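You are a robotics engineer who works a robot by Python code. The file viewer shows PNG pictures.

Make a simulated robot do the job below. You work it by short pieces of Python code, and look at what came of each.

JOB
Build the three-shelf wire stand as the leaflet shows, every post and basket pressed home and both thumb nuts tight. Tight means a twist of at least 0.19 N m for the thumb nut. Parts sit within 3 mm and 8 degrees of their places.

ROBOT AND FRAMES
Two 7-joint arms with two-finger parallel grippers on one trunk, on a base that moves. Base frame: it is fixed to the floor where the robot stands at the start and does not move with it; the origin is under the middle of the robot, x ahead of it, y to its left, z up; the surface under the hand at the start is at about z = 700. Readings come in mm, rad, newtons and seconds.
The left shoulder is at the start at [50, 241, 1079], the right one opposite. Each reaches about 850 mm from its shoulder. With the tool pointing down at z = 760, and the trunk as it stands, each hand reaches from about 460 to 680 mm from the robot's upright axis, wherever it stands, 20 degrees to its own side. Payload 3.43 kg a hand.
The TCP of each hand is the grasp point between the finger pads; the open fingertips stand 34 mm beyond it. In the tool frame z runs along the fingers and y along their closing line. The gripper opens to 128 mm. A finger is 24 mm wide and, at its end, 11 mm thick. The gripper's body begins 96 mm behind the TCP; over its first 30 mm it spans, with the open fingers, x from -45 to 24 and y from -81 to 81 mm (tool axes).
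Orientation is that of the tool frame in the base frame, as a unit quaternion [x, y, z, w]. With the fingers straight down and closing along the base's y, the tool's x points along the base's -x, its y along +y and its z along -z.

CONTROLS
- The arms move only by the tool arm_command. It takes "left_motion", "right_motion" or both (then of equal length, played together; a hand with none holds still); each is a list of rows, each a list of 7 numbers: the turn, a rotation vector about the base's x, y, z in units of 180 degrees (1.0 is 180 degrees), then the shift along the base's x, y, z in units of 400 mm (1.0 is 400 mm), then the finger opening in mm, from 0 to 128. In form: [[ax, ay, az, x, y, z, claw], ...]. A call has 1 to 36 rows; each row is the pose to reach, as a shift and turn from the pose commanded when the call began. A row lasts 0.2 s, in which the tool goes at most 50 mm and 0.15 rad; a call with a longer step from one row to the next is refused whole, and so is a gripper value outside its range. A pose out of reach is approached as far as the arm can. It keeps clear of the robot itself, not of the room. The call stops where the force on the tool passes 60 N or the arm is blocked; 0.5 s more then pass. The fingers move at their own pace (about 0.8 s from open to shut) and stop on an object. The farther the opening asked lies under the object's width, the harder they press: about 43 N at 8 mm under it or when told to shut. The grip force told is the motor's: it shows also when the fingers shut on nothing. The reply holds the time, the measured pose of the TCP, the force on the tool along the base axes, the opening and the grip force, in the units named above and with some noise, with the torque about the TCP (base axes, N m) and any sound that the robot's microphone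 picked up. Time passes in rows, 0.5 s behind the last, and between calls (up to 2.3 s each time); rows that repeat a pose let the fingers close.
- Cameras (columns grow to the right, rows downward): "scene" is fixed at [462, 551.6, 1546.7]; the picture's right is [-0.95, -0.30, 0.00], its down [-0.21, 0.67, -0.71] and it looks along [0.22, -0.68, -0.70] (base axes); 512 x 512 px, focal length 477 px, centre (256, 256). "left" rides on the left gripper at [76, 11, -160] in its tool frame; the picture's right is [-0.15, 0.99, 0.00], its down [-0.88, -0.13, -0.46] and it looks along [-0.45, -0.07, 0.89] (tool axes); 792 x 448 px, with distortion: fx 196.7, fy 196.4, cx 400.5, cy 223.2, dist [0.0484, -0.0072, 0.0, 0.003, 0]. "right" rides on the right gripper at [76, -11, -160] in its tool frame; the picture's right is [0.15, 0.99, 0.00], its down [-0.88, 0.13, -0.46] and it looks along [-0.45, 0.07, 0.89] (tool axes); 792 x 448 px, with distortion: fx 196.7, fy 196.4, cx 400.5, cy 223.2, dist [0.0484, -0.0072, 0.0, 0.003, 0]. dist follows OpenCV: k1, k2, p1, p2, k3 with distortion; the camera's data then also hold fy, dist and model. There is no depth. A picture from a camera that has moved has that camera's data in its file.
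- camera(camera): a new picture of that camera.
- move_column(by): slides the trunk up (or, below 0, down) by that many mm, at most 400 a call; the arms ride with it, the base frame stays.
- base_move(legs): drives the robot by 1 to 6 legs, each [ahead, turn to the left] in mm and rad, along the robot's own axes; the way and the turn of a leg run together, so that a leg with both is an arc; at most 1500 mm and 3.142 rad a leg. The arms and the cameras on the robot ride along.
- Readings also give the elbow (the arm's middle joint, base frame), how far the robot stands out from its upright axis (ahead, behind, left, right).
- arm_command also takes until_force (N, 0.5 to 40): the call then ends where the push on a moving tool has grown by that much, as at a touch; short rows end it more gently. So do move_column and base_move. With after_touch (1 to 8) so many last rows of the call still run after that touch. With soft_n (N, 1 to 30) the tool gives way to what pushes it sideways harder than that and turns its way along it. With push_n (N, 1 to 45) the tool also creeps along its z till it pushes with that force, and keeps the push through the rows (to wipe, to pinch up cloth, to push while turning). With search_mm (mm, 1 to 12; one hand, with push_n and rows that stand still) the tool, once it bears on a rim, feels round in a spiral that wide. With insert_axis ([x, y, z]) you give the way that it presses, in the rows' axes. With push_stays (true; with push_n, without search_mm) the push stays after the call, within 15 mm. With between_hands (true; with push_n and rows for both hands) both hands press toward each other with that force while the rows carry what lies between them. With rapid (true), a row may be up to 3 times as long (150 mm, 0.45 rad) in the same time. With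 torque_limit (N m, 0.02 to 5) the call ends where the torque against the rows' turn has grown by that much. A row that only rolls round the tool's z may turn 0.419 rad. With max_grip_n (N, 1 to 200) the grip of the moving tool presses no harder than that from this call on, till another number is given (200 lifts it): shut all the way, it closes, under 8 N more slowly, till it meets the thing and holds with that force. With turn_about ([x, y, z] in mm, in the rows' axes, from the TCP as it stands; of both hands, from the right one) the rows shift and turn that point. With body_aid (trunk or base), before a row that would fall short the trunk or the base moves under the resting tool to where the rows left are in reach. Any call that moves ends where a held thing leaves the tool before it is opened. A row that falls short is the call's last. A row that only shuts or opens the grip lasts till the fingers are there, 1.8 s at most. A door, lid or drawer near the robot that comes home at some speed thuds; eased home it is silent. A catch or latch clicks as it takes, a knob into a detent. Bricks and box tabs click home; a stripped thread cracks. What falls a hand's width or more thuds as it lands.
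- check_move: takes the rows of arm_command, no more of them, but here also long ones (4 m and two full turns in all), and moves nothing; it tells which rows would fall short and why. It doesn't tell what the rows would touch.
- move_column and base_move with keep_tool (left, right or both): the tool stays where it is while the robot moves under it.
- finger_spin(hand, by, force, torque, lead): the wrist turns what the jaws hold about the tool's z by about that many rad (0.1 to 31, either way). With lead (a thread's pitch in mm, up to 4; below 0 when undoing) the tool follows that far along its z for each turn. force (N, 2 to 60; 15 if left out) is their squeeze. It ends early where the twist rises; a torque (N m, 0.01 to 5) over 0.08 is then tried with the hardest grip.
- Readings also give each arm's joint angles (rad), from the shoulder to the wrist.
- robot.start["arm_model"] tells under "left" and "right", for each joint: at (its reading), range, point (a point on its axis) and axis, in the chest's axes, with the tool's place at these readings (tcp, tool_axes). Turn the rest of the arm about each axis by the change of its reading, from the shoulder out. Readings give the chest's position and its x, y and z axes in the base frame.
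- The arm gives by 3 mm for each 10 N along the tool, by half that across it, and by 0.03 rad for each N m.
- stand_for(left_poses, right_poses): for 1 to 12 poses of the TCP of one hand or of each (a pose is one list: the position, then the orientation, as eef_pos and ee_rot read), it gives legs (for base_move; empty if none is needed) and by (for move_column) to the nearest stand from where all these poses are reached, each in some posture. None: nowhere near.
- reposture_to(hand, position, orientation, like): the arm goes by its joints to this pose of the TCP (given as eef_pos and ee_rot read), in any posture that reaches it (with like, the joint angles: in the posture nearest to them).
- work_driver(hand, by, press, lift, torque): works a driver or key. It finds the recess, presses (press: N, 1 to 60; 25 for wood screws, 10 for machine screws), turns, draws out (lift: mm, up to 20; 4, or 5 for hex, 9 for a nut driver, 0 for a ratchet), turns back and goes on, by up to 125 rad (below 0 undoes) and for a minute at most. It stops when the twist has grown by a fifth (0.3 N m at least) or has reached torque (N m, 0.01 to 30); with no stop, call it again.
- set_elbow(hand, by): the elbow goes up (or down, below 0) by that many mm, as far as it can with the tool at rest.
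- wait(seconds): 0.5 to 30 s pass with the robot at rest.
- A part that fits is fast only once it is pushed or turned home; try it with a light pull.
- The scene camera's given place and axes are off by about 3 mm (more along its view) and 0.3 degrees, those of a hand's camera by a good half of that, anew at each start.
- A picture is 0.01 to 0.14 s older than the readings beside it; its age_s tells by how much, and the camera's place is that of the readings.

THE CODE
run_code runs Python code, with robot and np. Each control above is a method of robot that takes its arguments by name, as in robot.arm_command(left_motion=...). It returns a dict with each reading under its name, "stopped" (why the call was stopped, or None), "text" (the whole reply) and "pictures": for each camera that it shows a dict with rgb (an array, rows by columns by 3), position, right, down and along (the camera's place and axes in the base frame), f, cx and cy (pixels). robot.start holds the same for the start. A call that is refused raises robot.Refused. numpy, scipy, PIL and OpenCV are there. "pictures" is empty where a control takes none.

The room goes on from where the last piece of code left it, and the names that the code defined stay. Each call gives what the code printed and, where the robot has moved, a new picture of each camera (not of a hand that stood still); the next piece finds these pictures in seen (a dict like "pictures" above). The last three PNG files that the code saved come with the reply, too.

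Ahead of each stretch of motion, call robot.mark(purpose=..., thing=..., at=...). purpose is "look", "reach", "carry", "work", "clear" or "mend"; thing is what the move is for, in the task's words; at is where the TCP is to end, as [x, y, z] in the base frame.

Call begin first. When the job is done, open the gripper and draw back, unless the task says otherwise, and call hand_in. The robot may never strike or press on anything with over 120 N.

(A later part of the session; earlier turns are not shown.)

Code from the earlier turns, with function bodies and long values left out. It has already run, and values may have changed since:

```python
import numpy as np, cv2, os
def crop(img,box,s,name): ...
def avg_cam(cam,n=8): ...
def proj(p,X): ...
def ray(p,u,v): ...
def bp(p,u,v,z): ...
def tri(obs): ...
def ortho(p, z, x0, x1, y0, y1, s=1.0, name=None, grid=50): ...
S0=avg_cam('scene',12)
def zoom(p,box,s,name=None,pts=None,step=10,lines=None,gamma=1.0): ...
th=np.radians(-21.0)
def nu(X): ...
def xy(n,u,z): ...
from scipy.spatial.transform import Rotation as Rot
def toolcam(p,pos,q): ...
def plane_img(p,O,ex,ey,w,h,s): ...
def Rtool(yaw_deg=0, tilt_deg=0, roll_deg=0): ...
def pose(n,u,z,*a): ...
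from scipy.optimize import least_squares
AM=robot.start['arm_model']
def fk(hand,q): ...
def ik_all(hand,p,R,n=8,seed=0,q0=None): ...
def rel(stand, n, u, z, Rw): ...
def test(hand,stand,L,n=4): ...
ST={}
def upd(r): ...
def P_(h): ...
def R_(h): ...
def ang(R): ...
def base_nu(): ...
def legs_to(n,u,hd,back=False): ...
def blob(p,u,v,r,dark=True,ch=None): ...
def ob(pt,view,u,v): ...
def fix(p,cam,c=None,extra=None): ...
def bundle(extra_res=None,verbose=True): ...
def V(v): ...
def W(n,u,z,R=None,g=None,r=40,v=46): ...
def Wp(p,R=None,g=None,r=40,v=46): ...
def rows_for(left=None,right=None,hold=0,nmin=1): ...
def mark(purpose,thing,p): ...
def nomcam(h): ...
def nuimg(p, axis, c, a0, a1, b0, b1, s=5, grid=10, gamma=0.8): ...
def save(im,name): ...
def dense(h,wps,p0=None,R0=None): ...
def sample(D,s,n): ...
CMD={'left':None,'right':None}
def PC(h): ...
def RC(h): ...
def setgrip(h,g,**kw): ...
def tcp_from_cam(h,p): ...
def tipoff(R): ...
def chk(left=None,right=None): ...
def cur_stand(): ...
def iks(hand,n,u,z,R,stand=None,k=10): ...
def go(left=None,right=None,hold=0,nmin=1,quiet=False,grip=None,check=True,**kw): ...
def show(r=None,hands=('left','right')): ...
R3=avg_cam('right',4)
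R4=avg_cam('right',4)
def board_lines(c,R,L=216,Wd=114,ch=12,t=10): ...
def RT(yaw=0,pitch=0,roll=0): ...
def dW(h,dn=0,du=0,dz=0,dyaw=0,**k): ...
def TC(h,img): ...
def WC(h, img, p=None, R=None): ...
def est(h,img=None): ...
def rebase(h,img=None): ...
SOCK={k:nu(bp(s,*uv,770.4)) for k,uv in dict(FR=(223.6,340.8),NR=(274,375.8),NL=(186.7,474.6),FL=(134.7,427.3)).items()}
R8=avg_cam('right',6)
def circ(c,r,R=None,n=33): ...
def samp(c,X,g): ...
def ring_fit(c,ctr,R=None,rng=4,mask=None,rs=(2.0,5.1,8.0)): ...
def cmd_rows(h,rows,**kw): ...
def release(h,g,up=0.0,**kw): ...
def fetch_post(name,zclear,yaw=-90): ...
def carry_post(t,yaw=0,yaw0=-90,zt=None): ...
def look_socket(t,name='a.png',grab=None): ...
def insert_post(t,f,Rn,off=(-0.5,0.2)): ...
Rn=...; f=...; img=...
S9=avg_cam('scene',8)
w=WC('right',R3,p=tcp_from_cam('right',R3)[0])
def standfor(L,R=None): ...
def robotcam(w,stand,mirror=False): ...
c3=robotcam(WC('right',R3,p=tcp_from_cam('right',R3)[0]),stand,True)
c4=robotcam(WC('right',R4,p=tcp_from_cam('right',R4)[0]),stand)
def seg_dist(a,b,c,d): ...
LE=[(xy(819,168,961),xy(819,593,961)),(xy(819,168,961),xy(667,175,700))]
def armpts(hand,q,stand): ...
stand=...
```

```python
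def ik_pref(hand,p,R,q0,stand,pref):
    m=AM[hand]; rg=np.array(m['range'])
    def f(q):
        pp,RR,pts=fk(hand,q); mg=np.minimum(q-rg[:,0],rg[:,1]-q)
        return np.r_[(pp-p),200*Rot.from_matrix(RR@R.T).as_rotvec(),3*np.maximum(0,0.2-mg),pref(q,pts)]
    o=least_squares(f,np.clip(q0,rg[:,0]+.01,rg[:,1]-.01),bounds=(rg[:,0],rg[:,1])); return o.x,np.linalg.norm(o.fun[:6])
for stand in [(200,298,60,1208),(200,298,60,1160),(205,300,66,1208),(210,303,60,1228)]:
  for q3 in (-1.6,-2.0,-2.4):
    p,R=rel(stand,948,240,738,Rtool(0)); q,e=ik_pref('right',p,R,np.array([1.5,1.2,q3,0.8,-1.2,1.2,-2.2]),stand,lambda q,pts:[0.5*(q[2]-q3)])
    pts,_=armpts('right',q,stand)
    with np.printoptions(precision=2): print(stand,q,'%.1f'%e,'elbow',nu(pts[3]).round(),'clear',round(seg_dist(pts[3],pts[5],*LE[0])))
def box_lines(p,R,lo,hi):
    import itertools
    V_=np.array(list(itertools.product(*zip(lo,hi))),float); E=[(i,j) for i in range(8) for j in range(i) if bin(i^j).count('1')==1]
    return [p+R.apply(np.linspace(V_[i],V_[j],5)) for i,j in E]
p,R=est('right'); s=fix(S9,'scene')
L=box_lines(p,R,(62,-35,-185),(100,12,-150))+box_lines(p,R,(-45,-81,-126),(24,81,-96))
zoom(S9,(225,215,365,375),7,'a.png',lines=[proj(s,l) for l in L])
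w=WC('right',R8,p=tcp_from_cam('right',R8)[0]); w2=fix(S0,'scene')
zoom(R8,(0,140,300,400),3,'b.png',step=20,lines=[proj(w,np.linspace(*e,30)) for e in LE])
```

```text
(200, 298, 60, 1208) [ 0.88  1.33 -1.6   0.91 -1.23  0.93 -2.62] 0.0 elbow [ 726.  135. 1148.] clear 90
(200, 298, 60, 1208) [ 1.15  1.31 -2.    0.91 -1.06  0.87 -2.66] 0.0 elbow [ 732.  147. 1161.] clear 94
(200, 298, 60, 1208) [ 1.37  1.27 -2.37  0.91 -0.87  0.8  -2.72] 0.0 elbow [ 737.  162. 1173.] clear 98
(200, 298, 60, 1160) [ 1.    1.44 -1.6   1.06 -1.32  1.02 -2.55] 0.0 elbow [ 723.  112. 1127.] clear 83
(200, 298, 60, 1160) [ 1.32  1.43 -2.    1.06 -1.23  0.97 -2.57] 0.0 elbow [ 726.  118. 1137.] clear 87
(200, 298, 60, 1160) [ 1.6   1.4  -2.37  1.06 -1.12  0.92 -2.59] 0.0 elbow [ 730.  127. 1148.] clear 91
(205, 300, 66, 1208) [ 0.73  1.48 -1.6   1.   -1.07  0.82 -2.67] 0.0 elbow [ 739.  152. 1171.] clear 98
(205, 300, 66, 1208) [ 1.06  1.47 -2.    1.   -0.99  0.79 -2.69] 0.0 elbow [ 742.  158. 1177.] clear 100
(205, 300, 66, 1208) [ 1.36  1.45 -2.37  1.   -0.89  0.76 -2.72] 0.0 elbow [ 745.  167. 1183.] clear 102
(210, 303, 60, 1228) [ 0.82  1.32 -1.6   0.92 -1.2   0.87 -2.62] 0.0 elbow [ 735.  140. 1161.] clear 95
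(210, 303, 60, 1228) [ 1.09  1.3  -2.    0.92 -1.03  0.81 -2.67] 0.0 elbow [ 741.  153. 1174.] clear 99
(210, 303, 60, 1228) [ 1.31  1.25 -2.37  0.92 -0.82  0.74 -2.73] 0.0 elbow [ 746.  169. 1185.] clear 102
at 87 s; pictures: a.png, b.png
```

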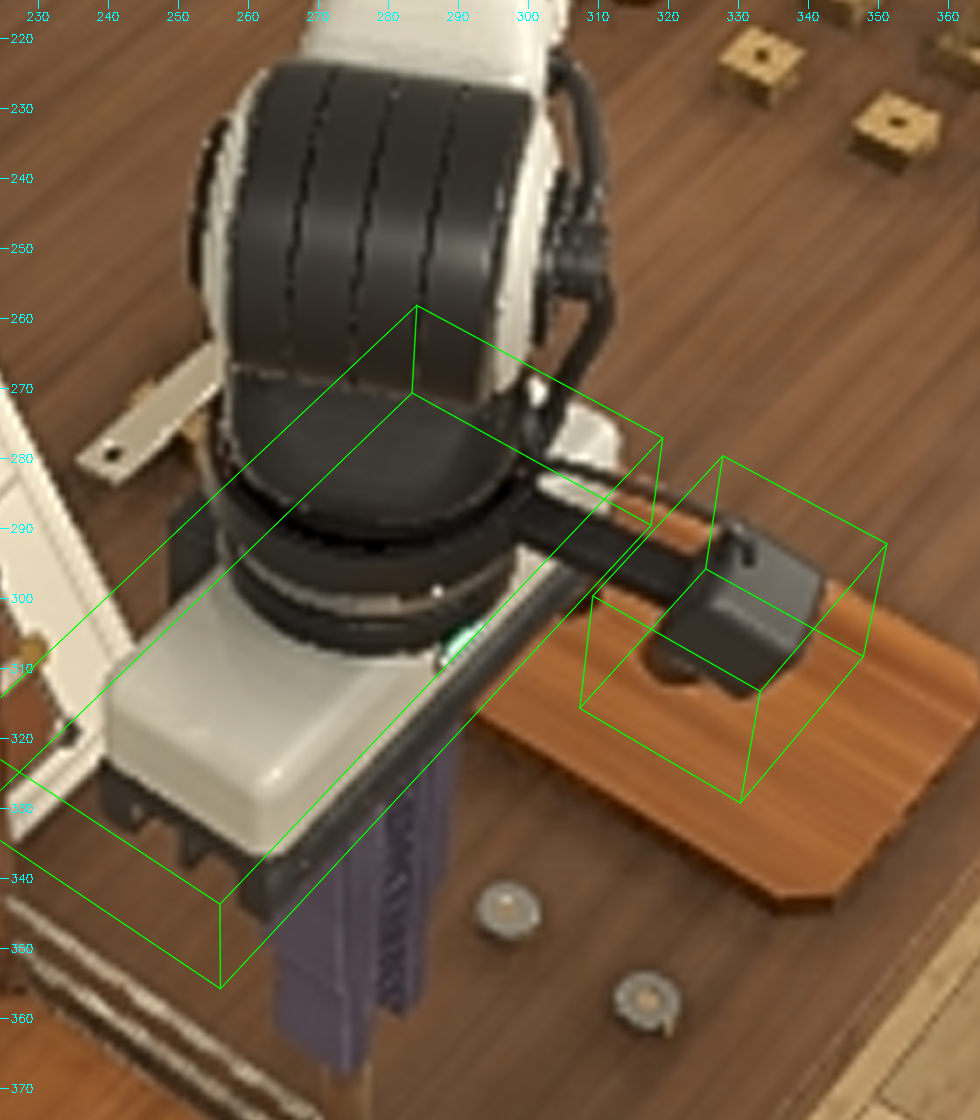

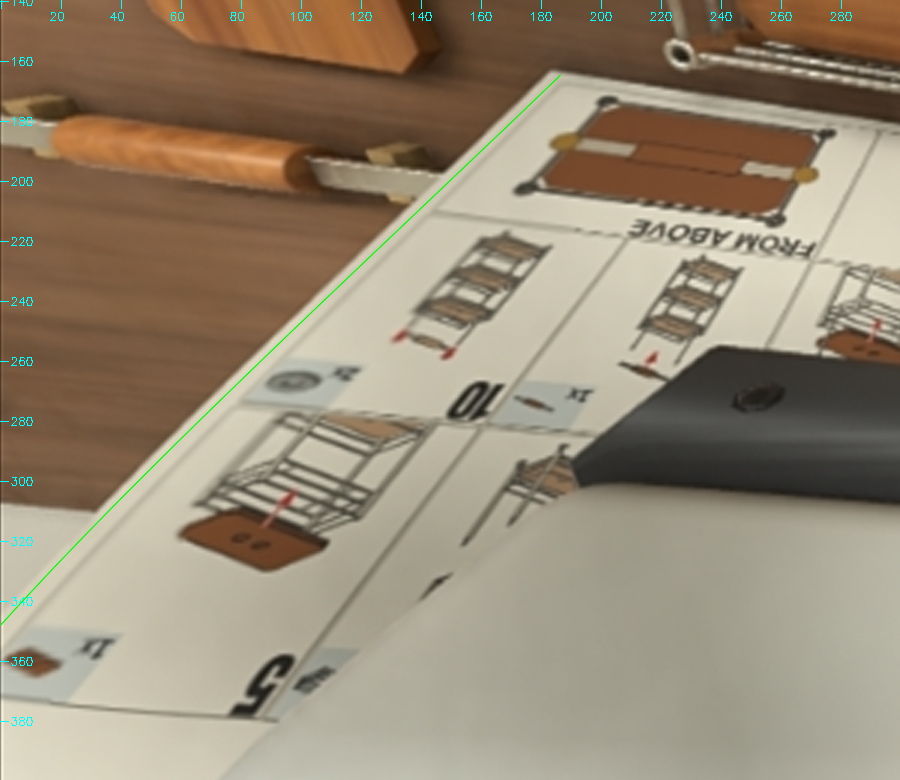

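```python
mark('clear','post',xy(730,215,975))
r=release('right',30)
p=nu(PC('right'))
mark('reach','middle basket',xy(948,240,738))
r=go(right=[W(p[0],p[1],968,r=30,v=40),W(740,215,975,Rtool(0))])
r=upd(robot.move_column(by=float(1208-ST['chest position'][2]))); CMD['left']=CMD['right']=None; show(r)
b=base_nu(); print(b)
r=upd(robot.base_move(legs=[[66.0,float(np.radians(60-b[2]))]],keep_tool='right')); show(r); print(cur_stand(),base_nu())
```

```text
right nu [504.2 295.6 861.2] ang [ 0.15 -0.11 -0.02] F [ 0.8 -0.5  0.1] T [ 0.02 -0.   -0.01] w 29.8 gf 0.2 
    q [ 1.64  0.69 -1.56  2.23 -1.5   1.58 -1.12] elbow [ 618.   17. 1090.] t 88.2 chest z 1074.1
right nu [739.8 214.7 973.8] ang [-0.2  -0.13  0.09] F [-0.7  0.8  0.4] T [ 0.03 -0.03 -0.01] w 29.8 gf 0.1 
    q [ 1.75  0.86 -1.42  1.49 -1.47  1.87 -2.  ] elbow [ 601.  -37. 1118.] t 90.6 chest z 1077.3
left nu [ 450.7  678.2 1021. ] ang [ 0.32 39.94 -0.08] F [-0.6  0.1 -0.4] T [-0.02 -0.01  0.01] w 32.3 gf 0.0 
    q [ 2.01  1.34 -2.05  2.31  1.22 -0.86  0.63] elbow [  26.  790. 1235.] t 92.7 chest z 1204.9
right nu [ 738.1  215.2 1105.2] ang [-0.32  0.11  0.02] F [-0.   0.3  0.8] T [ 0.02  0.02 -0.01] w 29.8 gf 0.1 
    q [ 1.78  0.86 -1.44  1.49 -1.46  1.86 -2.  ] elbow [ 599.  -38. 1250.] t 92.7 chest z 1204.9
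[152.1 250.2  27.5]
left nu [ 222.2  816.4 1020.8] ang [33.05 39.95 -0.23] F [-0.2 -0.5 -0.6] T [-0.03 -0.03  0.01] w 32.3 gf 0.0 
    q [ 1.93  1.35 -2.    2.31  1.18 -0.85  0.64] elbow [-200.  683. 1238.] t 98.2 chest z 1214.4
right nu [ 739.8  215.3 1105.1] ang [0.15 0.07 0.25] F [-0.2  0.2  0.5] T [-0.01  0.01  0.01] w 29.8 gf 0.1 
    q [ 1.68  2.04 -1.17  2.14 -1.33  2.01 -1.96] elbow [ 621.  -29. 1208.] t 98.2 chest z 1214.4
(np.float64(200.13960054395525), np.float64(298.44629381868026), np.float64(60.02937826670076), np.float64(1214.4)) [202.8 295.7  60. ]
at 98 s; pictures: scene, right, left
```

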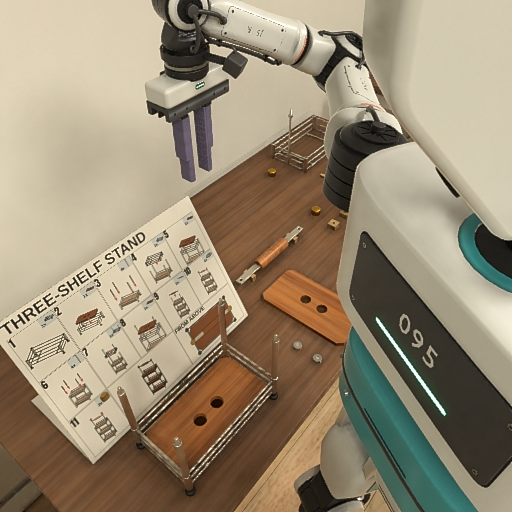

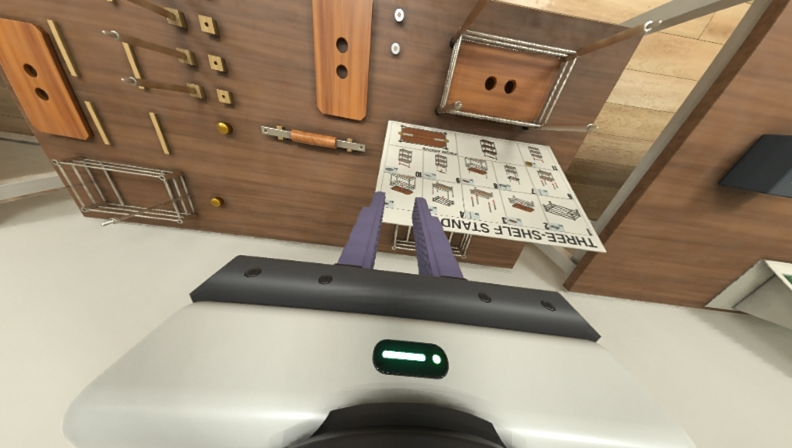

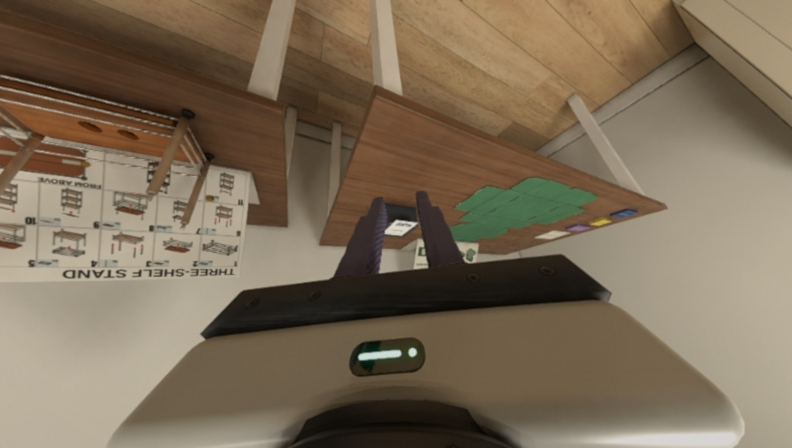

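```python
R12=avg_cam('right',5); L12=avg_cam('left',4); S12=avg_cam('scene',8)
wr=WC('right',R12); wl=WC('left',L12)
X,e=tri([(wr,605.5,251.5),(wl,237,275)]); print(nu(X),e)
for uv in ((394,248),(465,258)): print(nu(bp(wr,*uv,745)))
rebase('right',R12)
chk(right=[W(948,240,1080,Rtool(0),r=70),W(948,240,738)])
zoom(R12,(370,205,490,275),8,'a.png')
s=fix(S12,'scene')
zoom(S12,(100,285,300,505),5,'b.png',pts=[proj(s,xy(v[0],v[1],899))[0] for v in SOCK.values()])
```

```text
[814.5 589.8 964.5] [array([-2.6, -1.7]), array([0.8, 1.2])]
[1016.5  239.9  745. ]
[1021.   472.9  745. ]
14 rows: every row is in reach
at 98 s; pictures: scene, a.png, b.png
```

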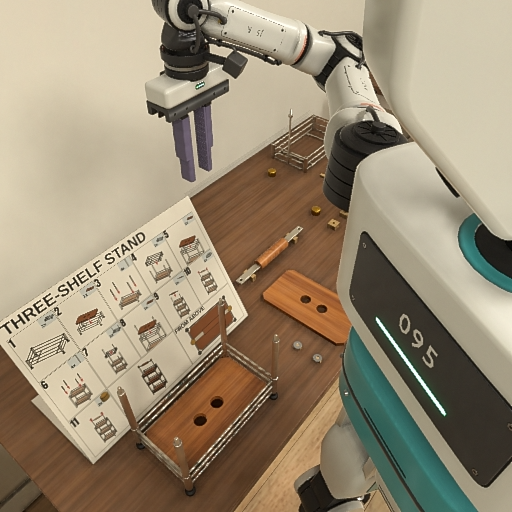

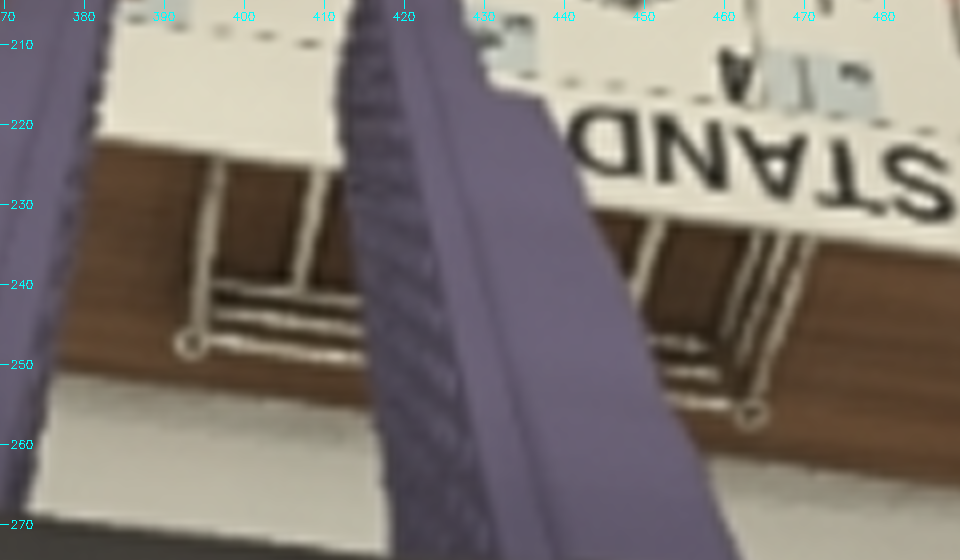

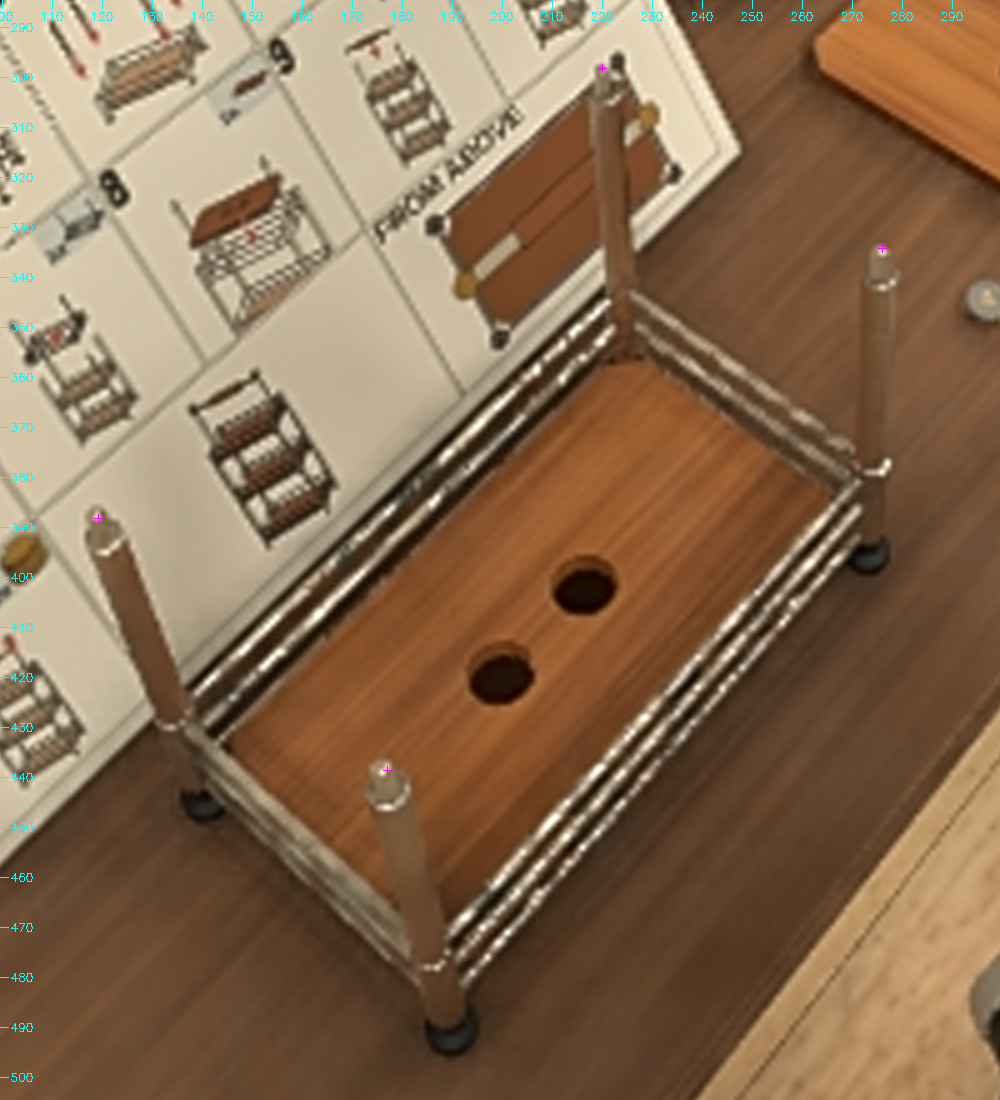

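```python
r=go(right=[W(948,240,1085,Rtool(0),r=75),W(948,240,835,v=40)])
R13=avg_cam('right',5); S13=avg_cam('scene',4)
q=np.array(ST['right_joint angles']); pts,_=armpts('right',q,cur_stand()); print('clear now',seg_dist(pts[3],pts[5],*LE[0]))
w=WC('right',R13)
save(nuimg(w,'z',752,215,490,865,1030,s=5),'a.png')
```

```text
right nu [948.4 237.  834.2] ang [ 0.02 -0.02  0.11] F [ 0.8 -0.7  0.2] T [0.02 0.01 0.  ] w 29.8 gf 0.1 
    q [ 0.81  1.52 -1.27  1.16 -1.4   1.14 -2.51] elbow [ 715.   92. 1194.] t 101.0 chest z 1214.5
clear now 158.52136541093188
at 101 s; pictures: scene, right, a.png
```

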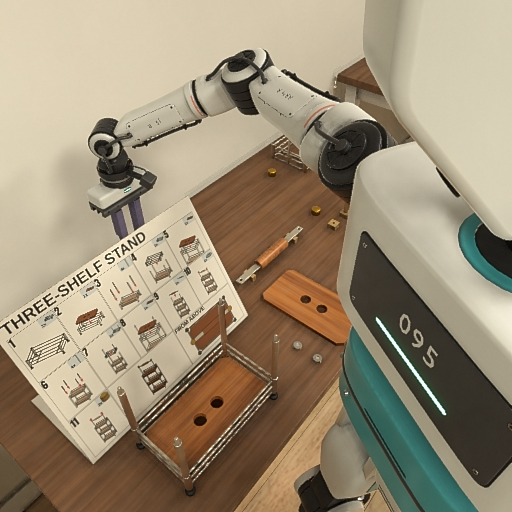

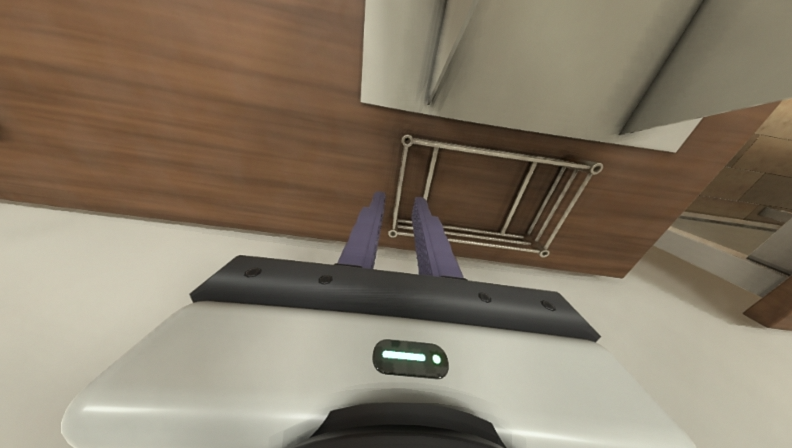

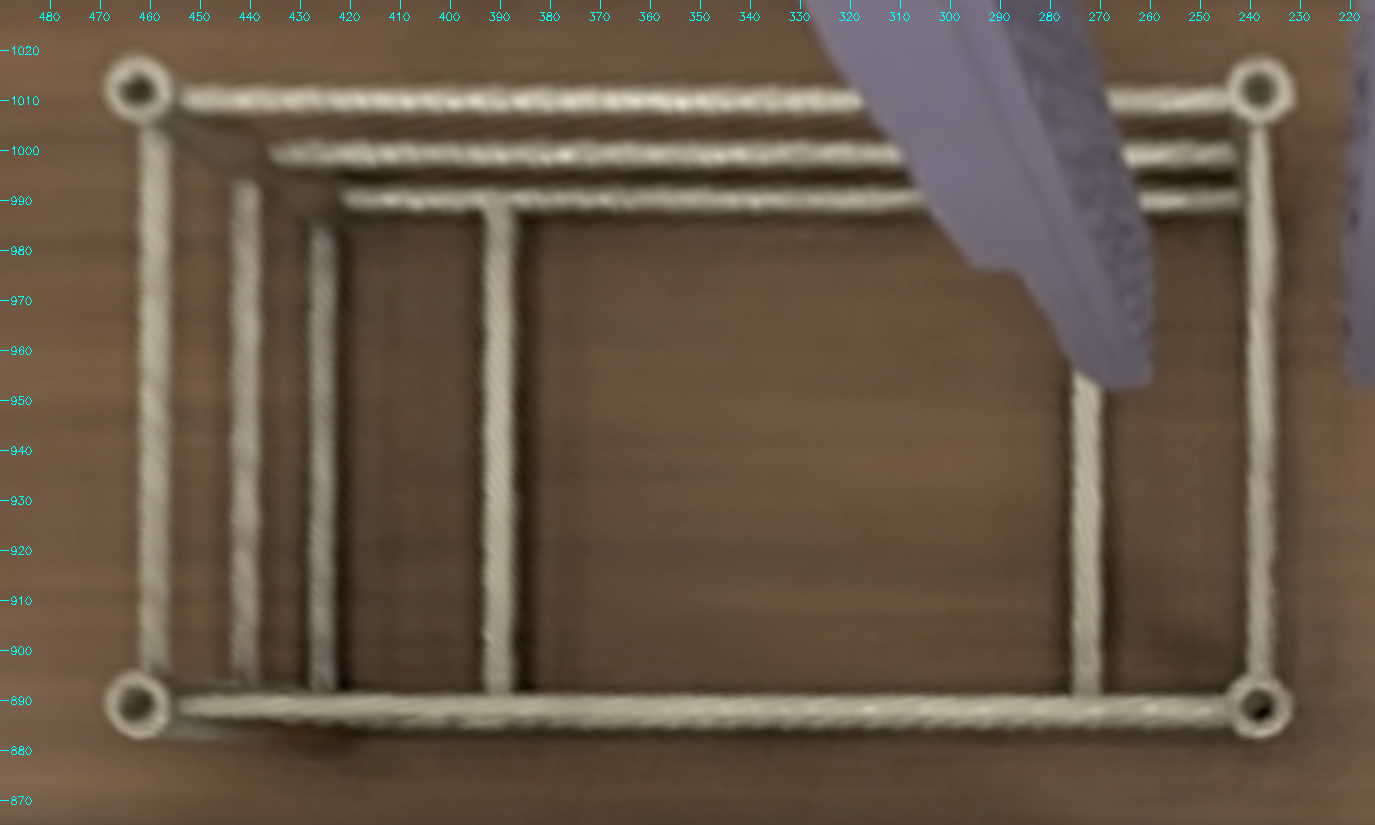

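```python
rebase('right',R13)
for k,uv in dict(NR=(407,141),FR=(393,233),NL=(597,168),FL=(544,253)).items():
    X=ring_fit(w,bp(w,*uv,750.3),RT(),rng=3); print(k,nu(X))
print('strut foot',nu(bp(w,429,104,702)),nu(bp(w,620,133,702)))
r=go(right=[W(951,238.2,790,Rtool(0),r=10,v=20),W(951,238.2,750,v=12,r=5),W(951,238.2,736.6,v=6)])
q=np.array(ST['right_joint angles']); pts,_=armpts('right',q,cur_stand()); print('clear now',seg_dist(pts[3],pts[5],*LE[0]))
if abs(ST['right_wrist_force'][2])<4: r=setgrip('right',0)
R14=avg_cam('right',5); print(nu(est('right',R14)[0]))
```

```text
NR [888.7 238.1 750.3]
FR [1012.9  238.2  750.3]
NL [889.4 464.5 750.3]
FL [1013.4  464.3  750.3]
strut foot [847.3 261.1 702. ] [847.2 512.6 702. ]
right nu [950.8 239.6 737.9] ang [ 0.02 -0.02  0.11] F [0.8 1.2 0.1] T [ 0.   -0.01  0.03] w 29.8 gf 0.1 
    q [ 0.68  1.3  -1.31  0.88 -1.33  0.97 -2.63] elbow [ 722.  133. 1139.] t 103.3 chest z 1214.5
clear now 87.8371975674535
right nu [951.1 238.7 736.4] ang [-0.2   0.11  0.02] F [ 0.  -1.8  0. ] T [0.01 0.04 0.11] w 3.9 gf 43.1 
    q [ 0.68  1.3  -1.31  0.87 -1.32  0.97 -2.62] elbow [ 722.  133. 1139.] t 104.2 chest z 1214.5
[951.3 238.9 736.2]
at 104 s; pictures: scene, right
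```

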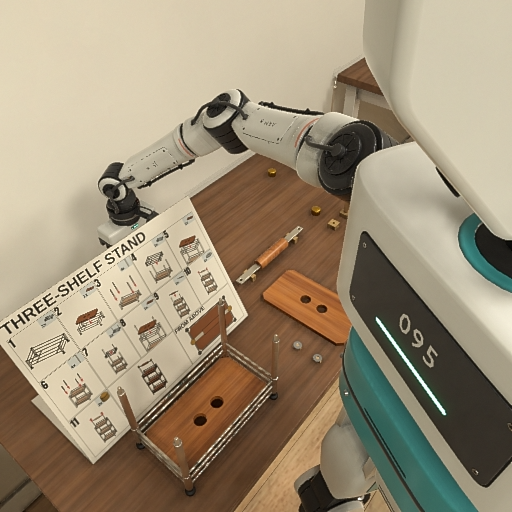

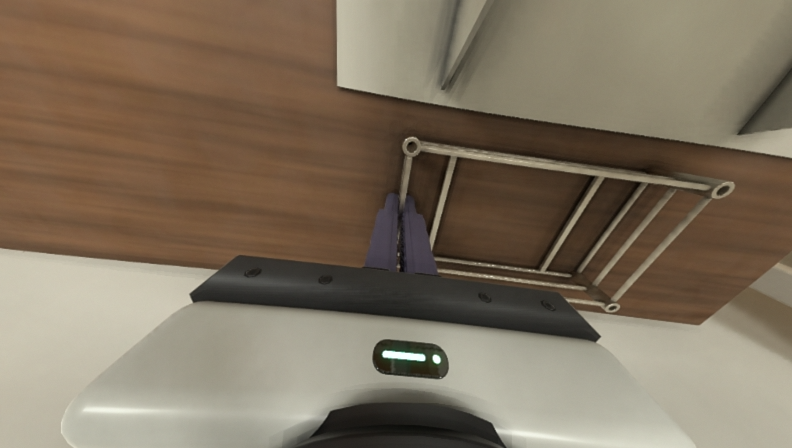

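```python
p=nu(PC('right'))
mark('carry','middle basket',xy(566,295,950))
r=go(right=[W(p[0],p[1],760,r=5,v=12),W(p[0],p[1],1050,r=45,v=40),W(760,240,1045,v=40)])
R15=avg_cam('right',5)
b=base_nu()
r=upd(robot.base_move(legs=[[-62.0,float(np.radians(27.5-b[2]))]],keep_tool='right')); CMD['left']=CMD['right']=None; show(r); print(cur_stand())
R16=avg_cam('right',6)
c=TC('right',R16)
def crops(img,uvs,h=16,s=10,lines=None,pts=None,gamma=0.8):
    return np.hstack([zoom(img,(round(u)-h,round(v)-h,round(u)+h,round(v)+h),s,lines=lines,pts=pts,gamma=gamma) for u,v in uvs])
uvs=[(411,146),(722,189),(612,308)]
save(np.vstack([crops(R14,uvs,20),crops(R16,uvs,20)]),'a.png')
```

```text
right nu [ 761.1  240.5 1048.3] ang [-0.32  0.06 -0.34] F [ 1.1  0.1 -5.1] T [-0.58 -0.03 -0.04] w 3.9 gf 42.9 
    q [ 1.2   2.07 -1.1   2.12 -1.35  1.61 -1.99] elbow [ 622.  -23. 1267.] t 108.3 chest z 1214.6
left nu [ 452.2  682.5 1020. ] ang [ 0.82 40.05 -0.12] F [-0.2  0.6  0.4] T [-0.02  0.02  0.  ] w 32.3 gf 0.0 
    q [ 1.91  1.35 -1.99  2.31  1.17 -0.85  0.64] elbow [  23.  796. 1235.] t 113.7 chest z 1213.9
right nu [ 760.   241.5 1047.9] ang [ 0.15  0.15 -0.2 ] F [ 0.2 -0.2 -4.7] T [-0.53 -0.01  0.01] w 3.9 gf 43.0 
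    q [ 1.37  0.74 -1.02  1.44 -1.79  1.96 -2.04] elbow [ 615.    2. 1176.] t 113.7 chest z 1213.9
(np.float64(158.11115565362667), np.float64(255.8558040339805), np.float64(27.759038982753466), np.float64(1213.9))
at 114 s; pictures: scene, right, left, a.png
```

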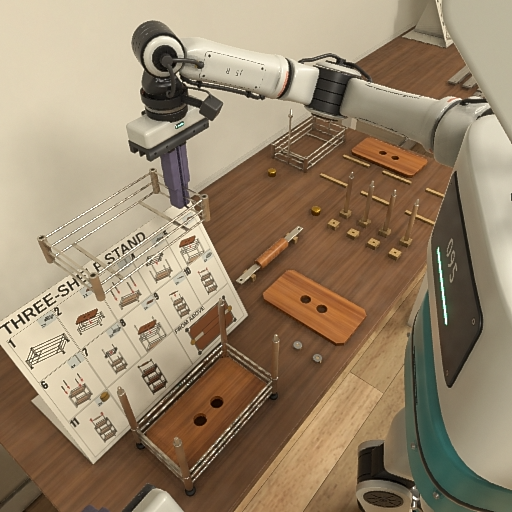

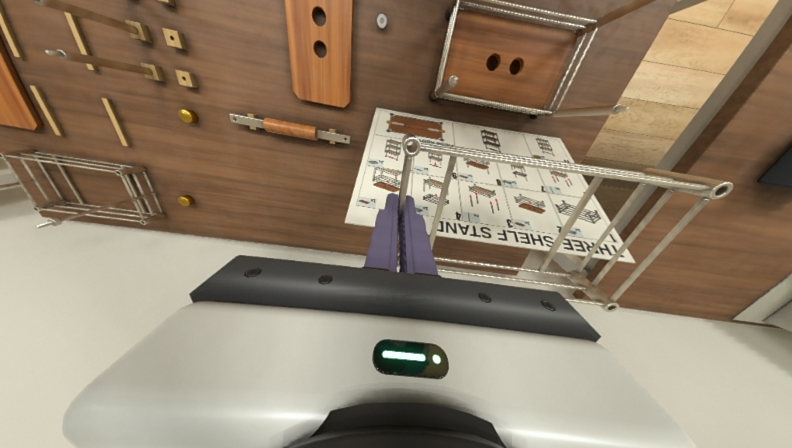

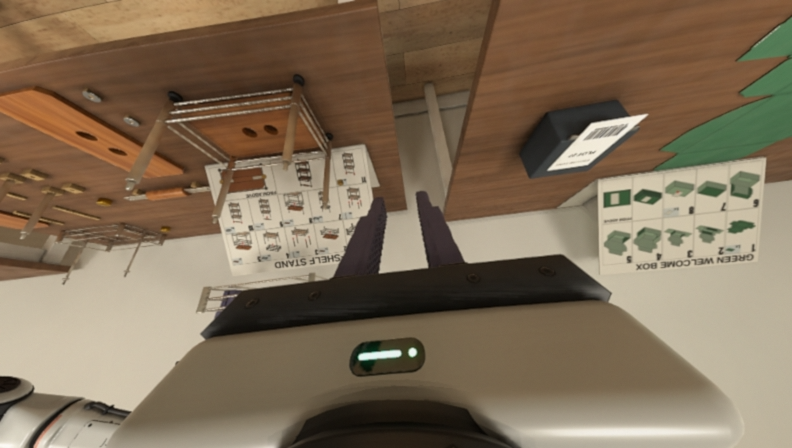

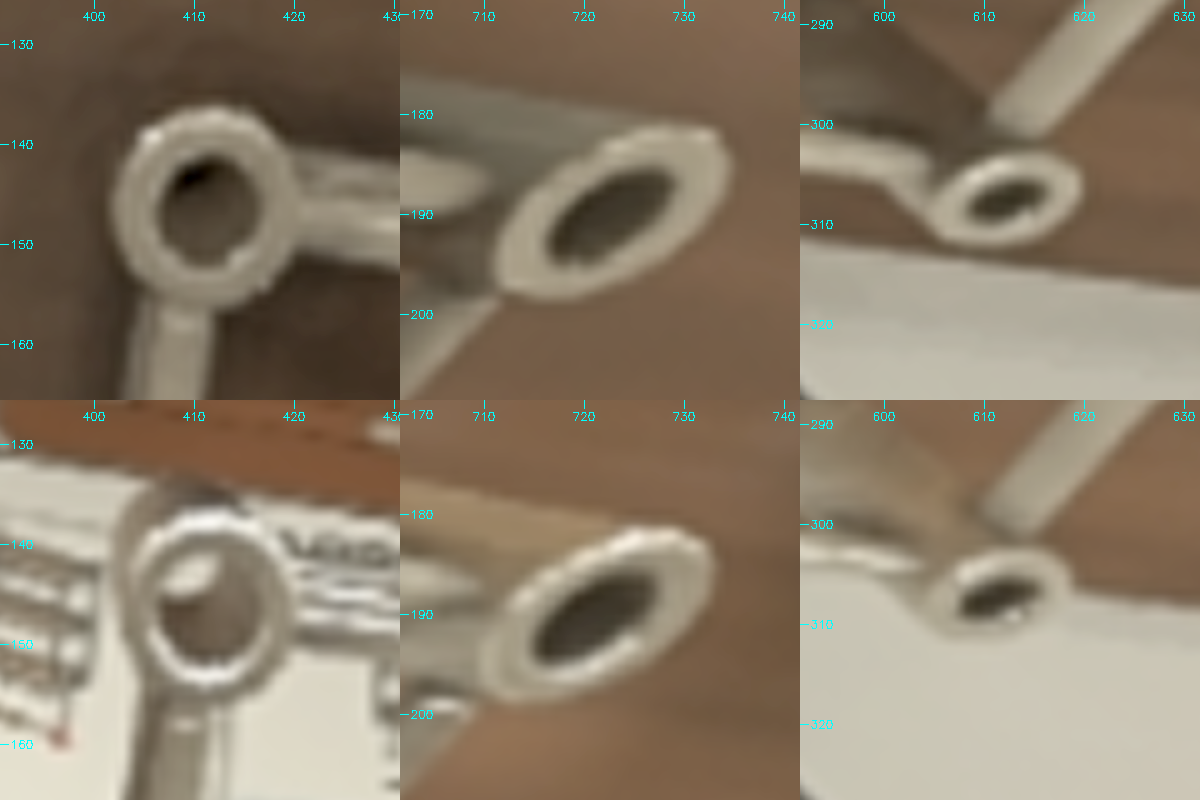

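```python
CORN=dict(NR=(-62,-113),NL=(-62,113),FL=(62,113),FR=(62,-113))
def fit_basket(c,obs,x0,prior=None):
    # x: centre of the top plane (3) and rotvec(3) in the camera's frame; basket axes n,u,up
    def f(x):
        Rb_=Rot.from_rotvec(x[3:]/1000)*x0[1]
        r=[(proj(c,x[:3]+Rb_.apply([*CORN[k],0]))[0]-uv)/0.2 for k,uv in obs.items()]
        if prior is not None: r.append((x-np.r_[x0[0],0,0,0])/prior)
        return np.concatenate(r)
    o=least_squares(f,np.r_[x0[0],0,0,0]); return o.x[:3],Rot.from_rotvec(o.x[3:]/1000)*x0[1],o.fun[:2*len(obs)]*0.2
Rflat=Rot.from_quat([0,1,0,0])   # basket axes in the tool frame at yaw 0
o14=dict(NR=(411.4,146.5),NL=(722.7,189.9),FL=(612.2,307.4)); o16=dict(NR=(411.3,146.5),NL=(721.3,190.0),FL=(611.4,307.2))
with np.printoptions(precision=2):
    for o in (o14,o16):
        print({k:bp(c,*uv,-14) for k,uv in o.items()})
        cb,Rbk,e=fit_basket(c,o,(np.array([0,113,-14.]),Rflat),prior=np.array([3,1,1,20,6,20])); print(cb,(Rbk*Rflat.inv()).as_rotvec(degrees=True),e)
ctr=np.array([565.9,408.0]); yawS=-0.25
def tool_for_basket(cb,Rbk,ztop):
    R=RT(yawS)*Rbk.inv(); return xy(ctr[0],ctr[1],ztop)-R.apply(cb),R
pt,Rt=tool_for_basket(cb,Rbk,899+9+50); print(nu(pt),ang(Rt))
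rebase('right',R16)
r=go(right=[Wp(pt+xy(30,-8,75),Rt,r=45,v=40),Wp(pt+[0,0,25],r=10,v=20),Wp(pt,v=10)])
R17=avg_cam('right',6); S17=avg_cam('scene',8)
p,R=est('right',R17); w=WC('right',R17,p,R); s=fix(S17,'scene')
def pins(ztip): return {k:xy(ctr[0],ctr[1],ztip)+RT(yawS).apply([*v,0]) for k,v in CORN.items()}
def overlay(cam,ztip,p,R):
    L=[]
    for k,X in pins(ztip).items(): L+= [proj(cam,circ(X-[0,0,1.5],2.7)),proj(cam,circ(X-[0,0,14],5.6))]
    for k,v in CORN.items():
        for dz in (0,-50): L.append(proj(cam,circ(p+R.apply(cb+Rbk.apply([*v,dz])),6.5,R*Rbk)))
    return L
L=overlay(w,899,p,R)
save(np.vstack([np.hstack([zoom(R17,(385,115,435,165),9,lines=l,gamma=.8),zoom(R17,(620,150,740,200),9,lines=l,gamma=.8)]) for l in (None,L)]),'a.png')
L=overlay(s,899,p,R); uv=[proj(s,X+[0,0,20])[0] for X in pins(899).values()]
save(np.vstack([crops(S17,uv,22,8),crops(S17,uv,22,8,lines=L)]),'b.png')
```

```text
{'NR': array([ 62.7 ,   0.45, -14.  ]), 'NL': array([ 62.59, 225.88, -14.  ]), 'FL': array([-60.8 , 225.52, -14.  ])}
[  0.65 113.42 -13.79] [0.12 0.07 0.03] [ 0.01  0.01  0.01 -0.06 -0.05  0.07]
{'NR': array([ 62.69,   0.38, -14.  ]), 'NL': array([ 62.39, 225.01, -14.  ]), 'FL': array([-60.68, 224.62, -14.  ])}
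[  0.53 113.26 -13.72] [0.32 0.04 0.1 ] [ 0.01  0.01  0.01 -0.06 -0.04  0.06]
[566.1 294.8 943.7] [-0.2  0.   0.3]
right nu [566.5 294.2 942.4] ang [-0.2 -0.   0. ] F [-0.7  1.  -4.4] T [-0.56  0.02  0.04] w 3.9 gf 42.9 
    q [ 1.32  0.76 -1.39  2.09 -1.73  1.66 -1.35] elbow [ 610.   -4. 1159.] t 116.1 chest z 1209.5
at 116 s; pictures: scene, right, a.png, b.png
```

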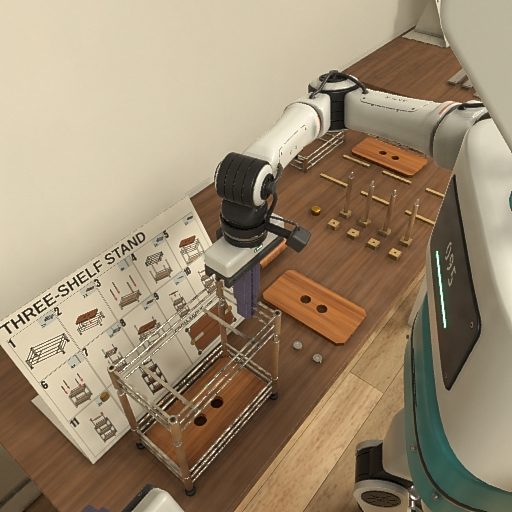

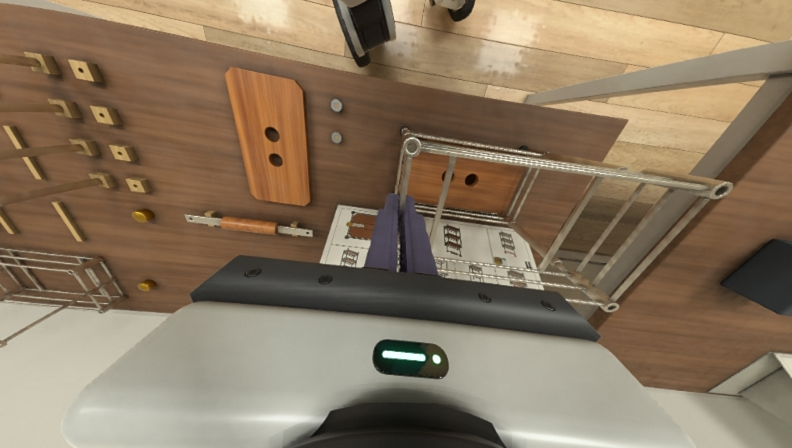

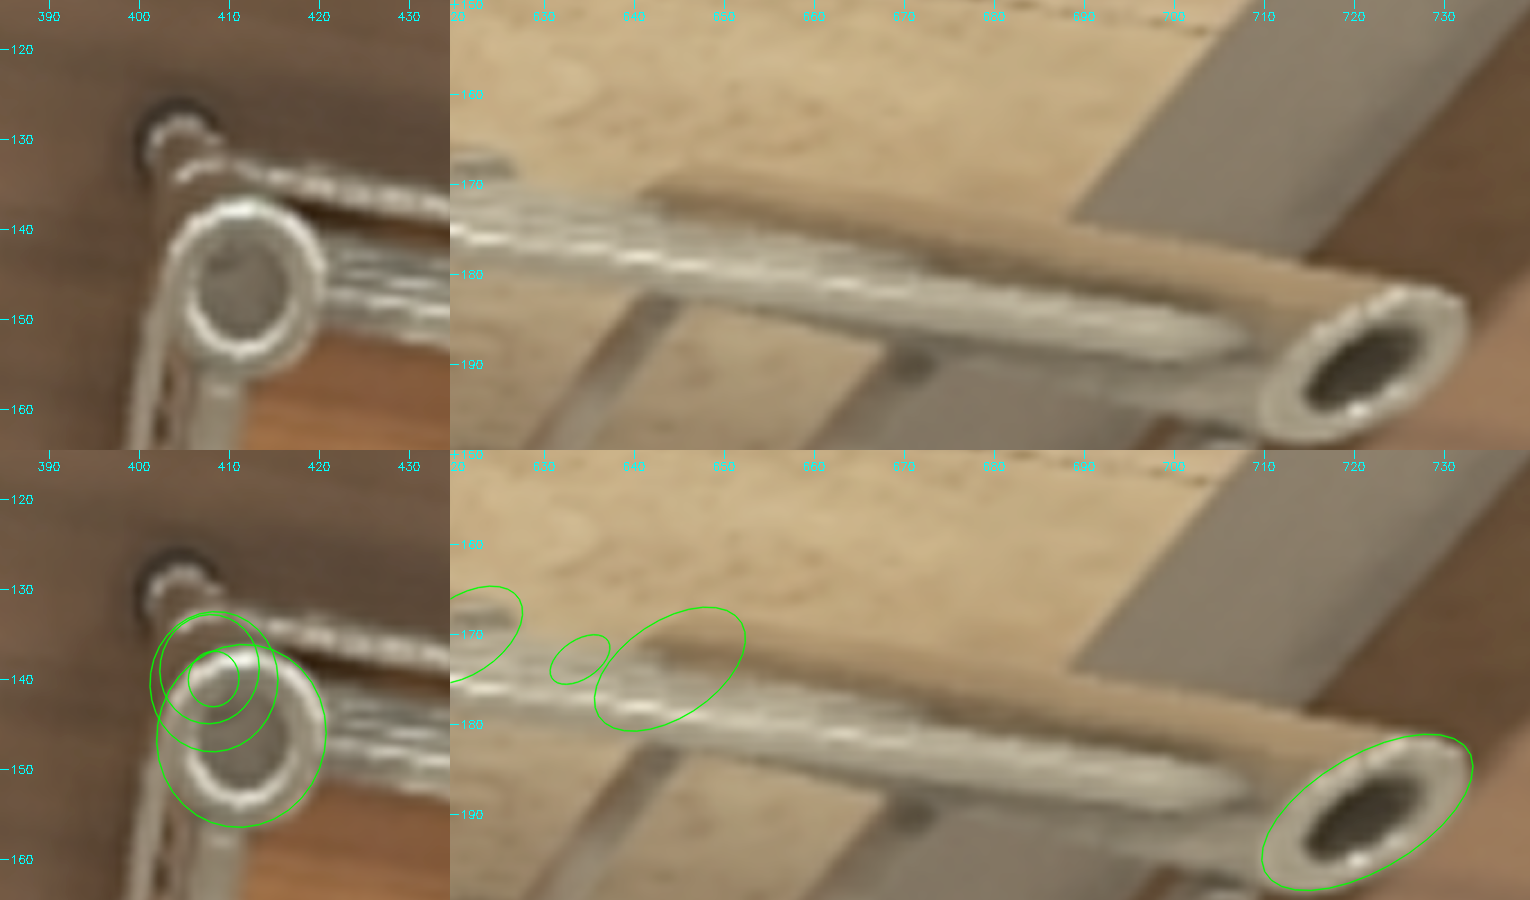

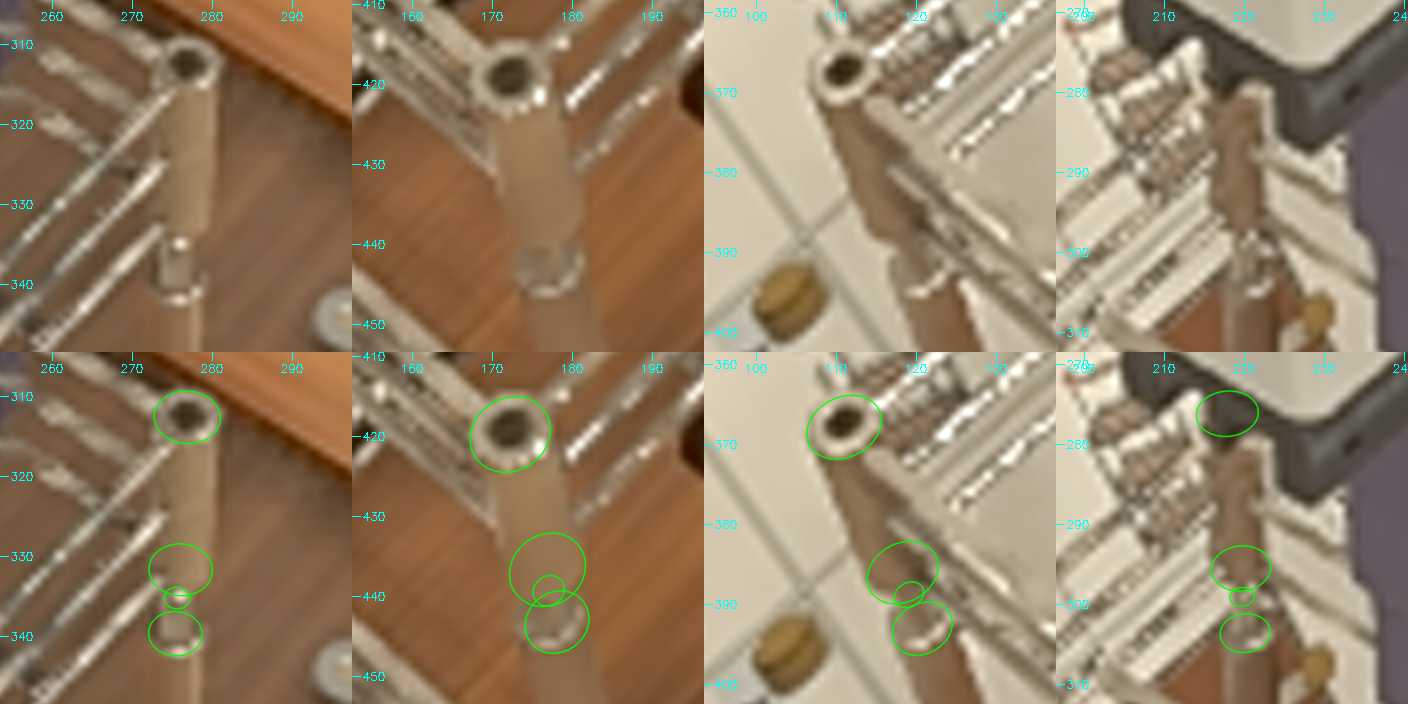

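```python
with np.printoptions(precision=2):
    print(nu(p),ang(R))
    for k,v in CORN.items(): print(k,nu(p+R.apply(cb+Rbk.apply([*v,-50]))-pins(899)[k]))
d=np.mean([nu(p+R.apply(cb+Rbk.apply([*v,-50]))-pins(899)[k]) for k,v in CORN.items()],0)
CMD['right']=(p,RC('right'))
mark('work','middle basket',xy(566,295,921))
r=go(right=[dW('right',-d[0],-d[1],-4,v=3,r=1),dW('right',-d[0],-d[1],-28,v=3)],until_force=12)
R18=avg_cam('right',5); S18=avg_cam('scene',8); p,R=est('right',R18); print(nu(p))
s=fix(S18,'scene'); L=overlay(s,899,p,R); uv=[proj(s,X+[0,0,10])[0] for X in pins(899).values()]
save(np.vstack([crops(S18,uv,22,8),crops(S18,uv,22,8,lines=L)]),'b.png')
```

```text
[565.79 294.71 942.84] [-0.04  0.09  0.06]
NR [-0.32 -0.39  8.12]
NL [-0.77 -0.39  7.11]
FL [-0.76 -0.15  7.22]
FR [-0.32 -0.15  8.23]
STOPPED: stopped in row 11 (right hand): the force on the tool changed by as much as was asked; the commanded pose now lies on the row's line, as far along as the tool got
  > heard: snap
  > stopped in row 11 (right hand): the force on the tool changed by as much as was asked; the commanded pose now lies on the row's line, as far along as the tool got
right nu [567.6 294.4 922.4] ang [-0.32 -0.04  0.23] F [-0.6  1.9 -1.9] T [-0.55  0.14 -0.14] w 3.9 gf 42.8 
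    q [ 1.28  0.76 -1.42  2.08 -1.78  1.63 -1.36] elbow [ 609.   -3. 1145.] t 118.9 chest z 1209.4
[566.1 294.8 922.1]
at 119 s; pictures: scene, right, b.png
```

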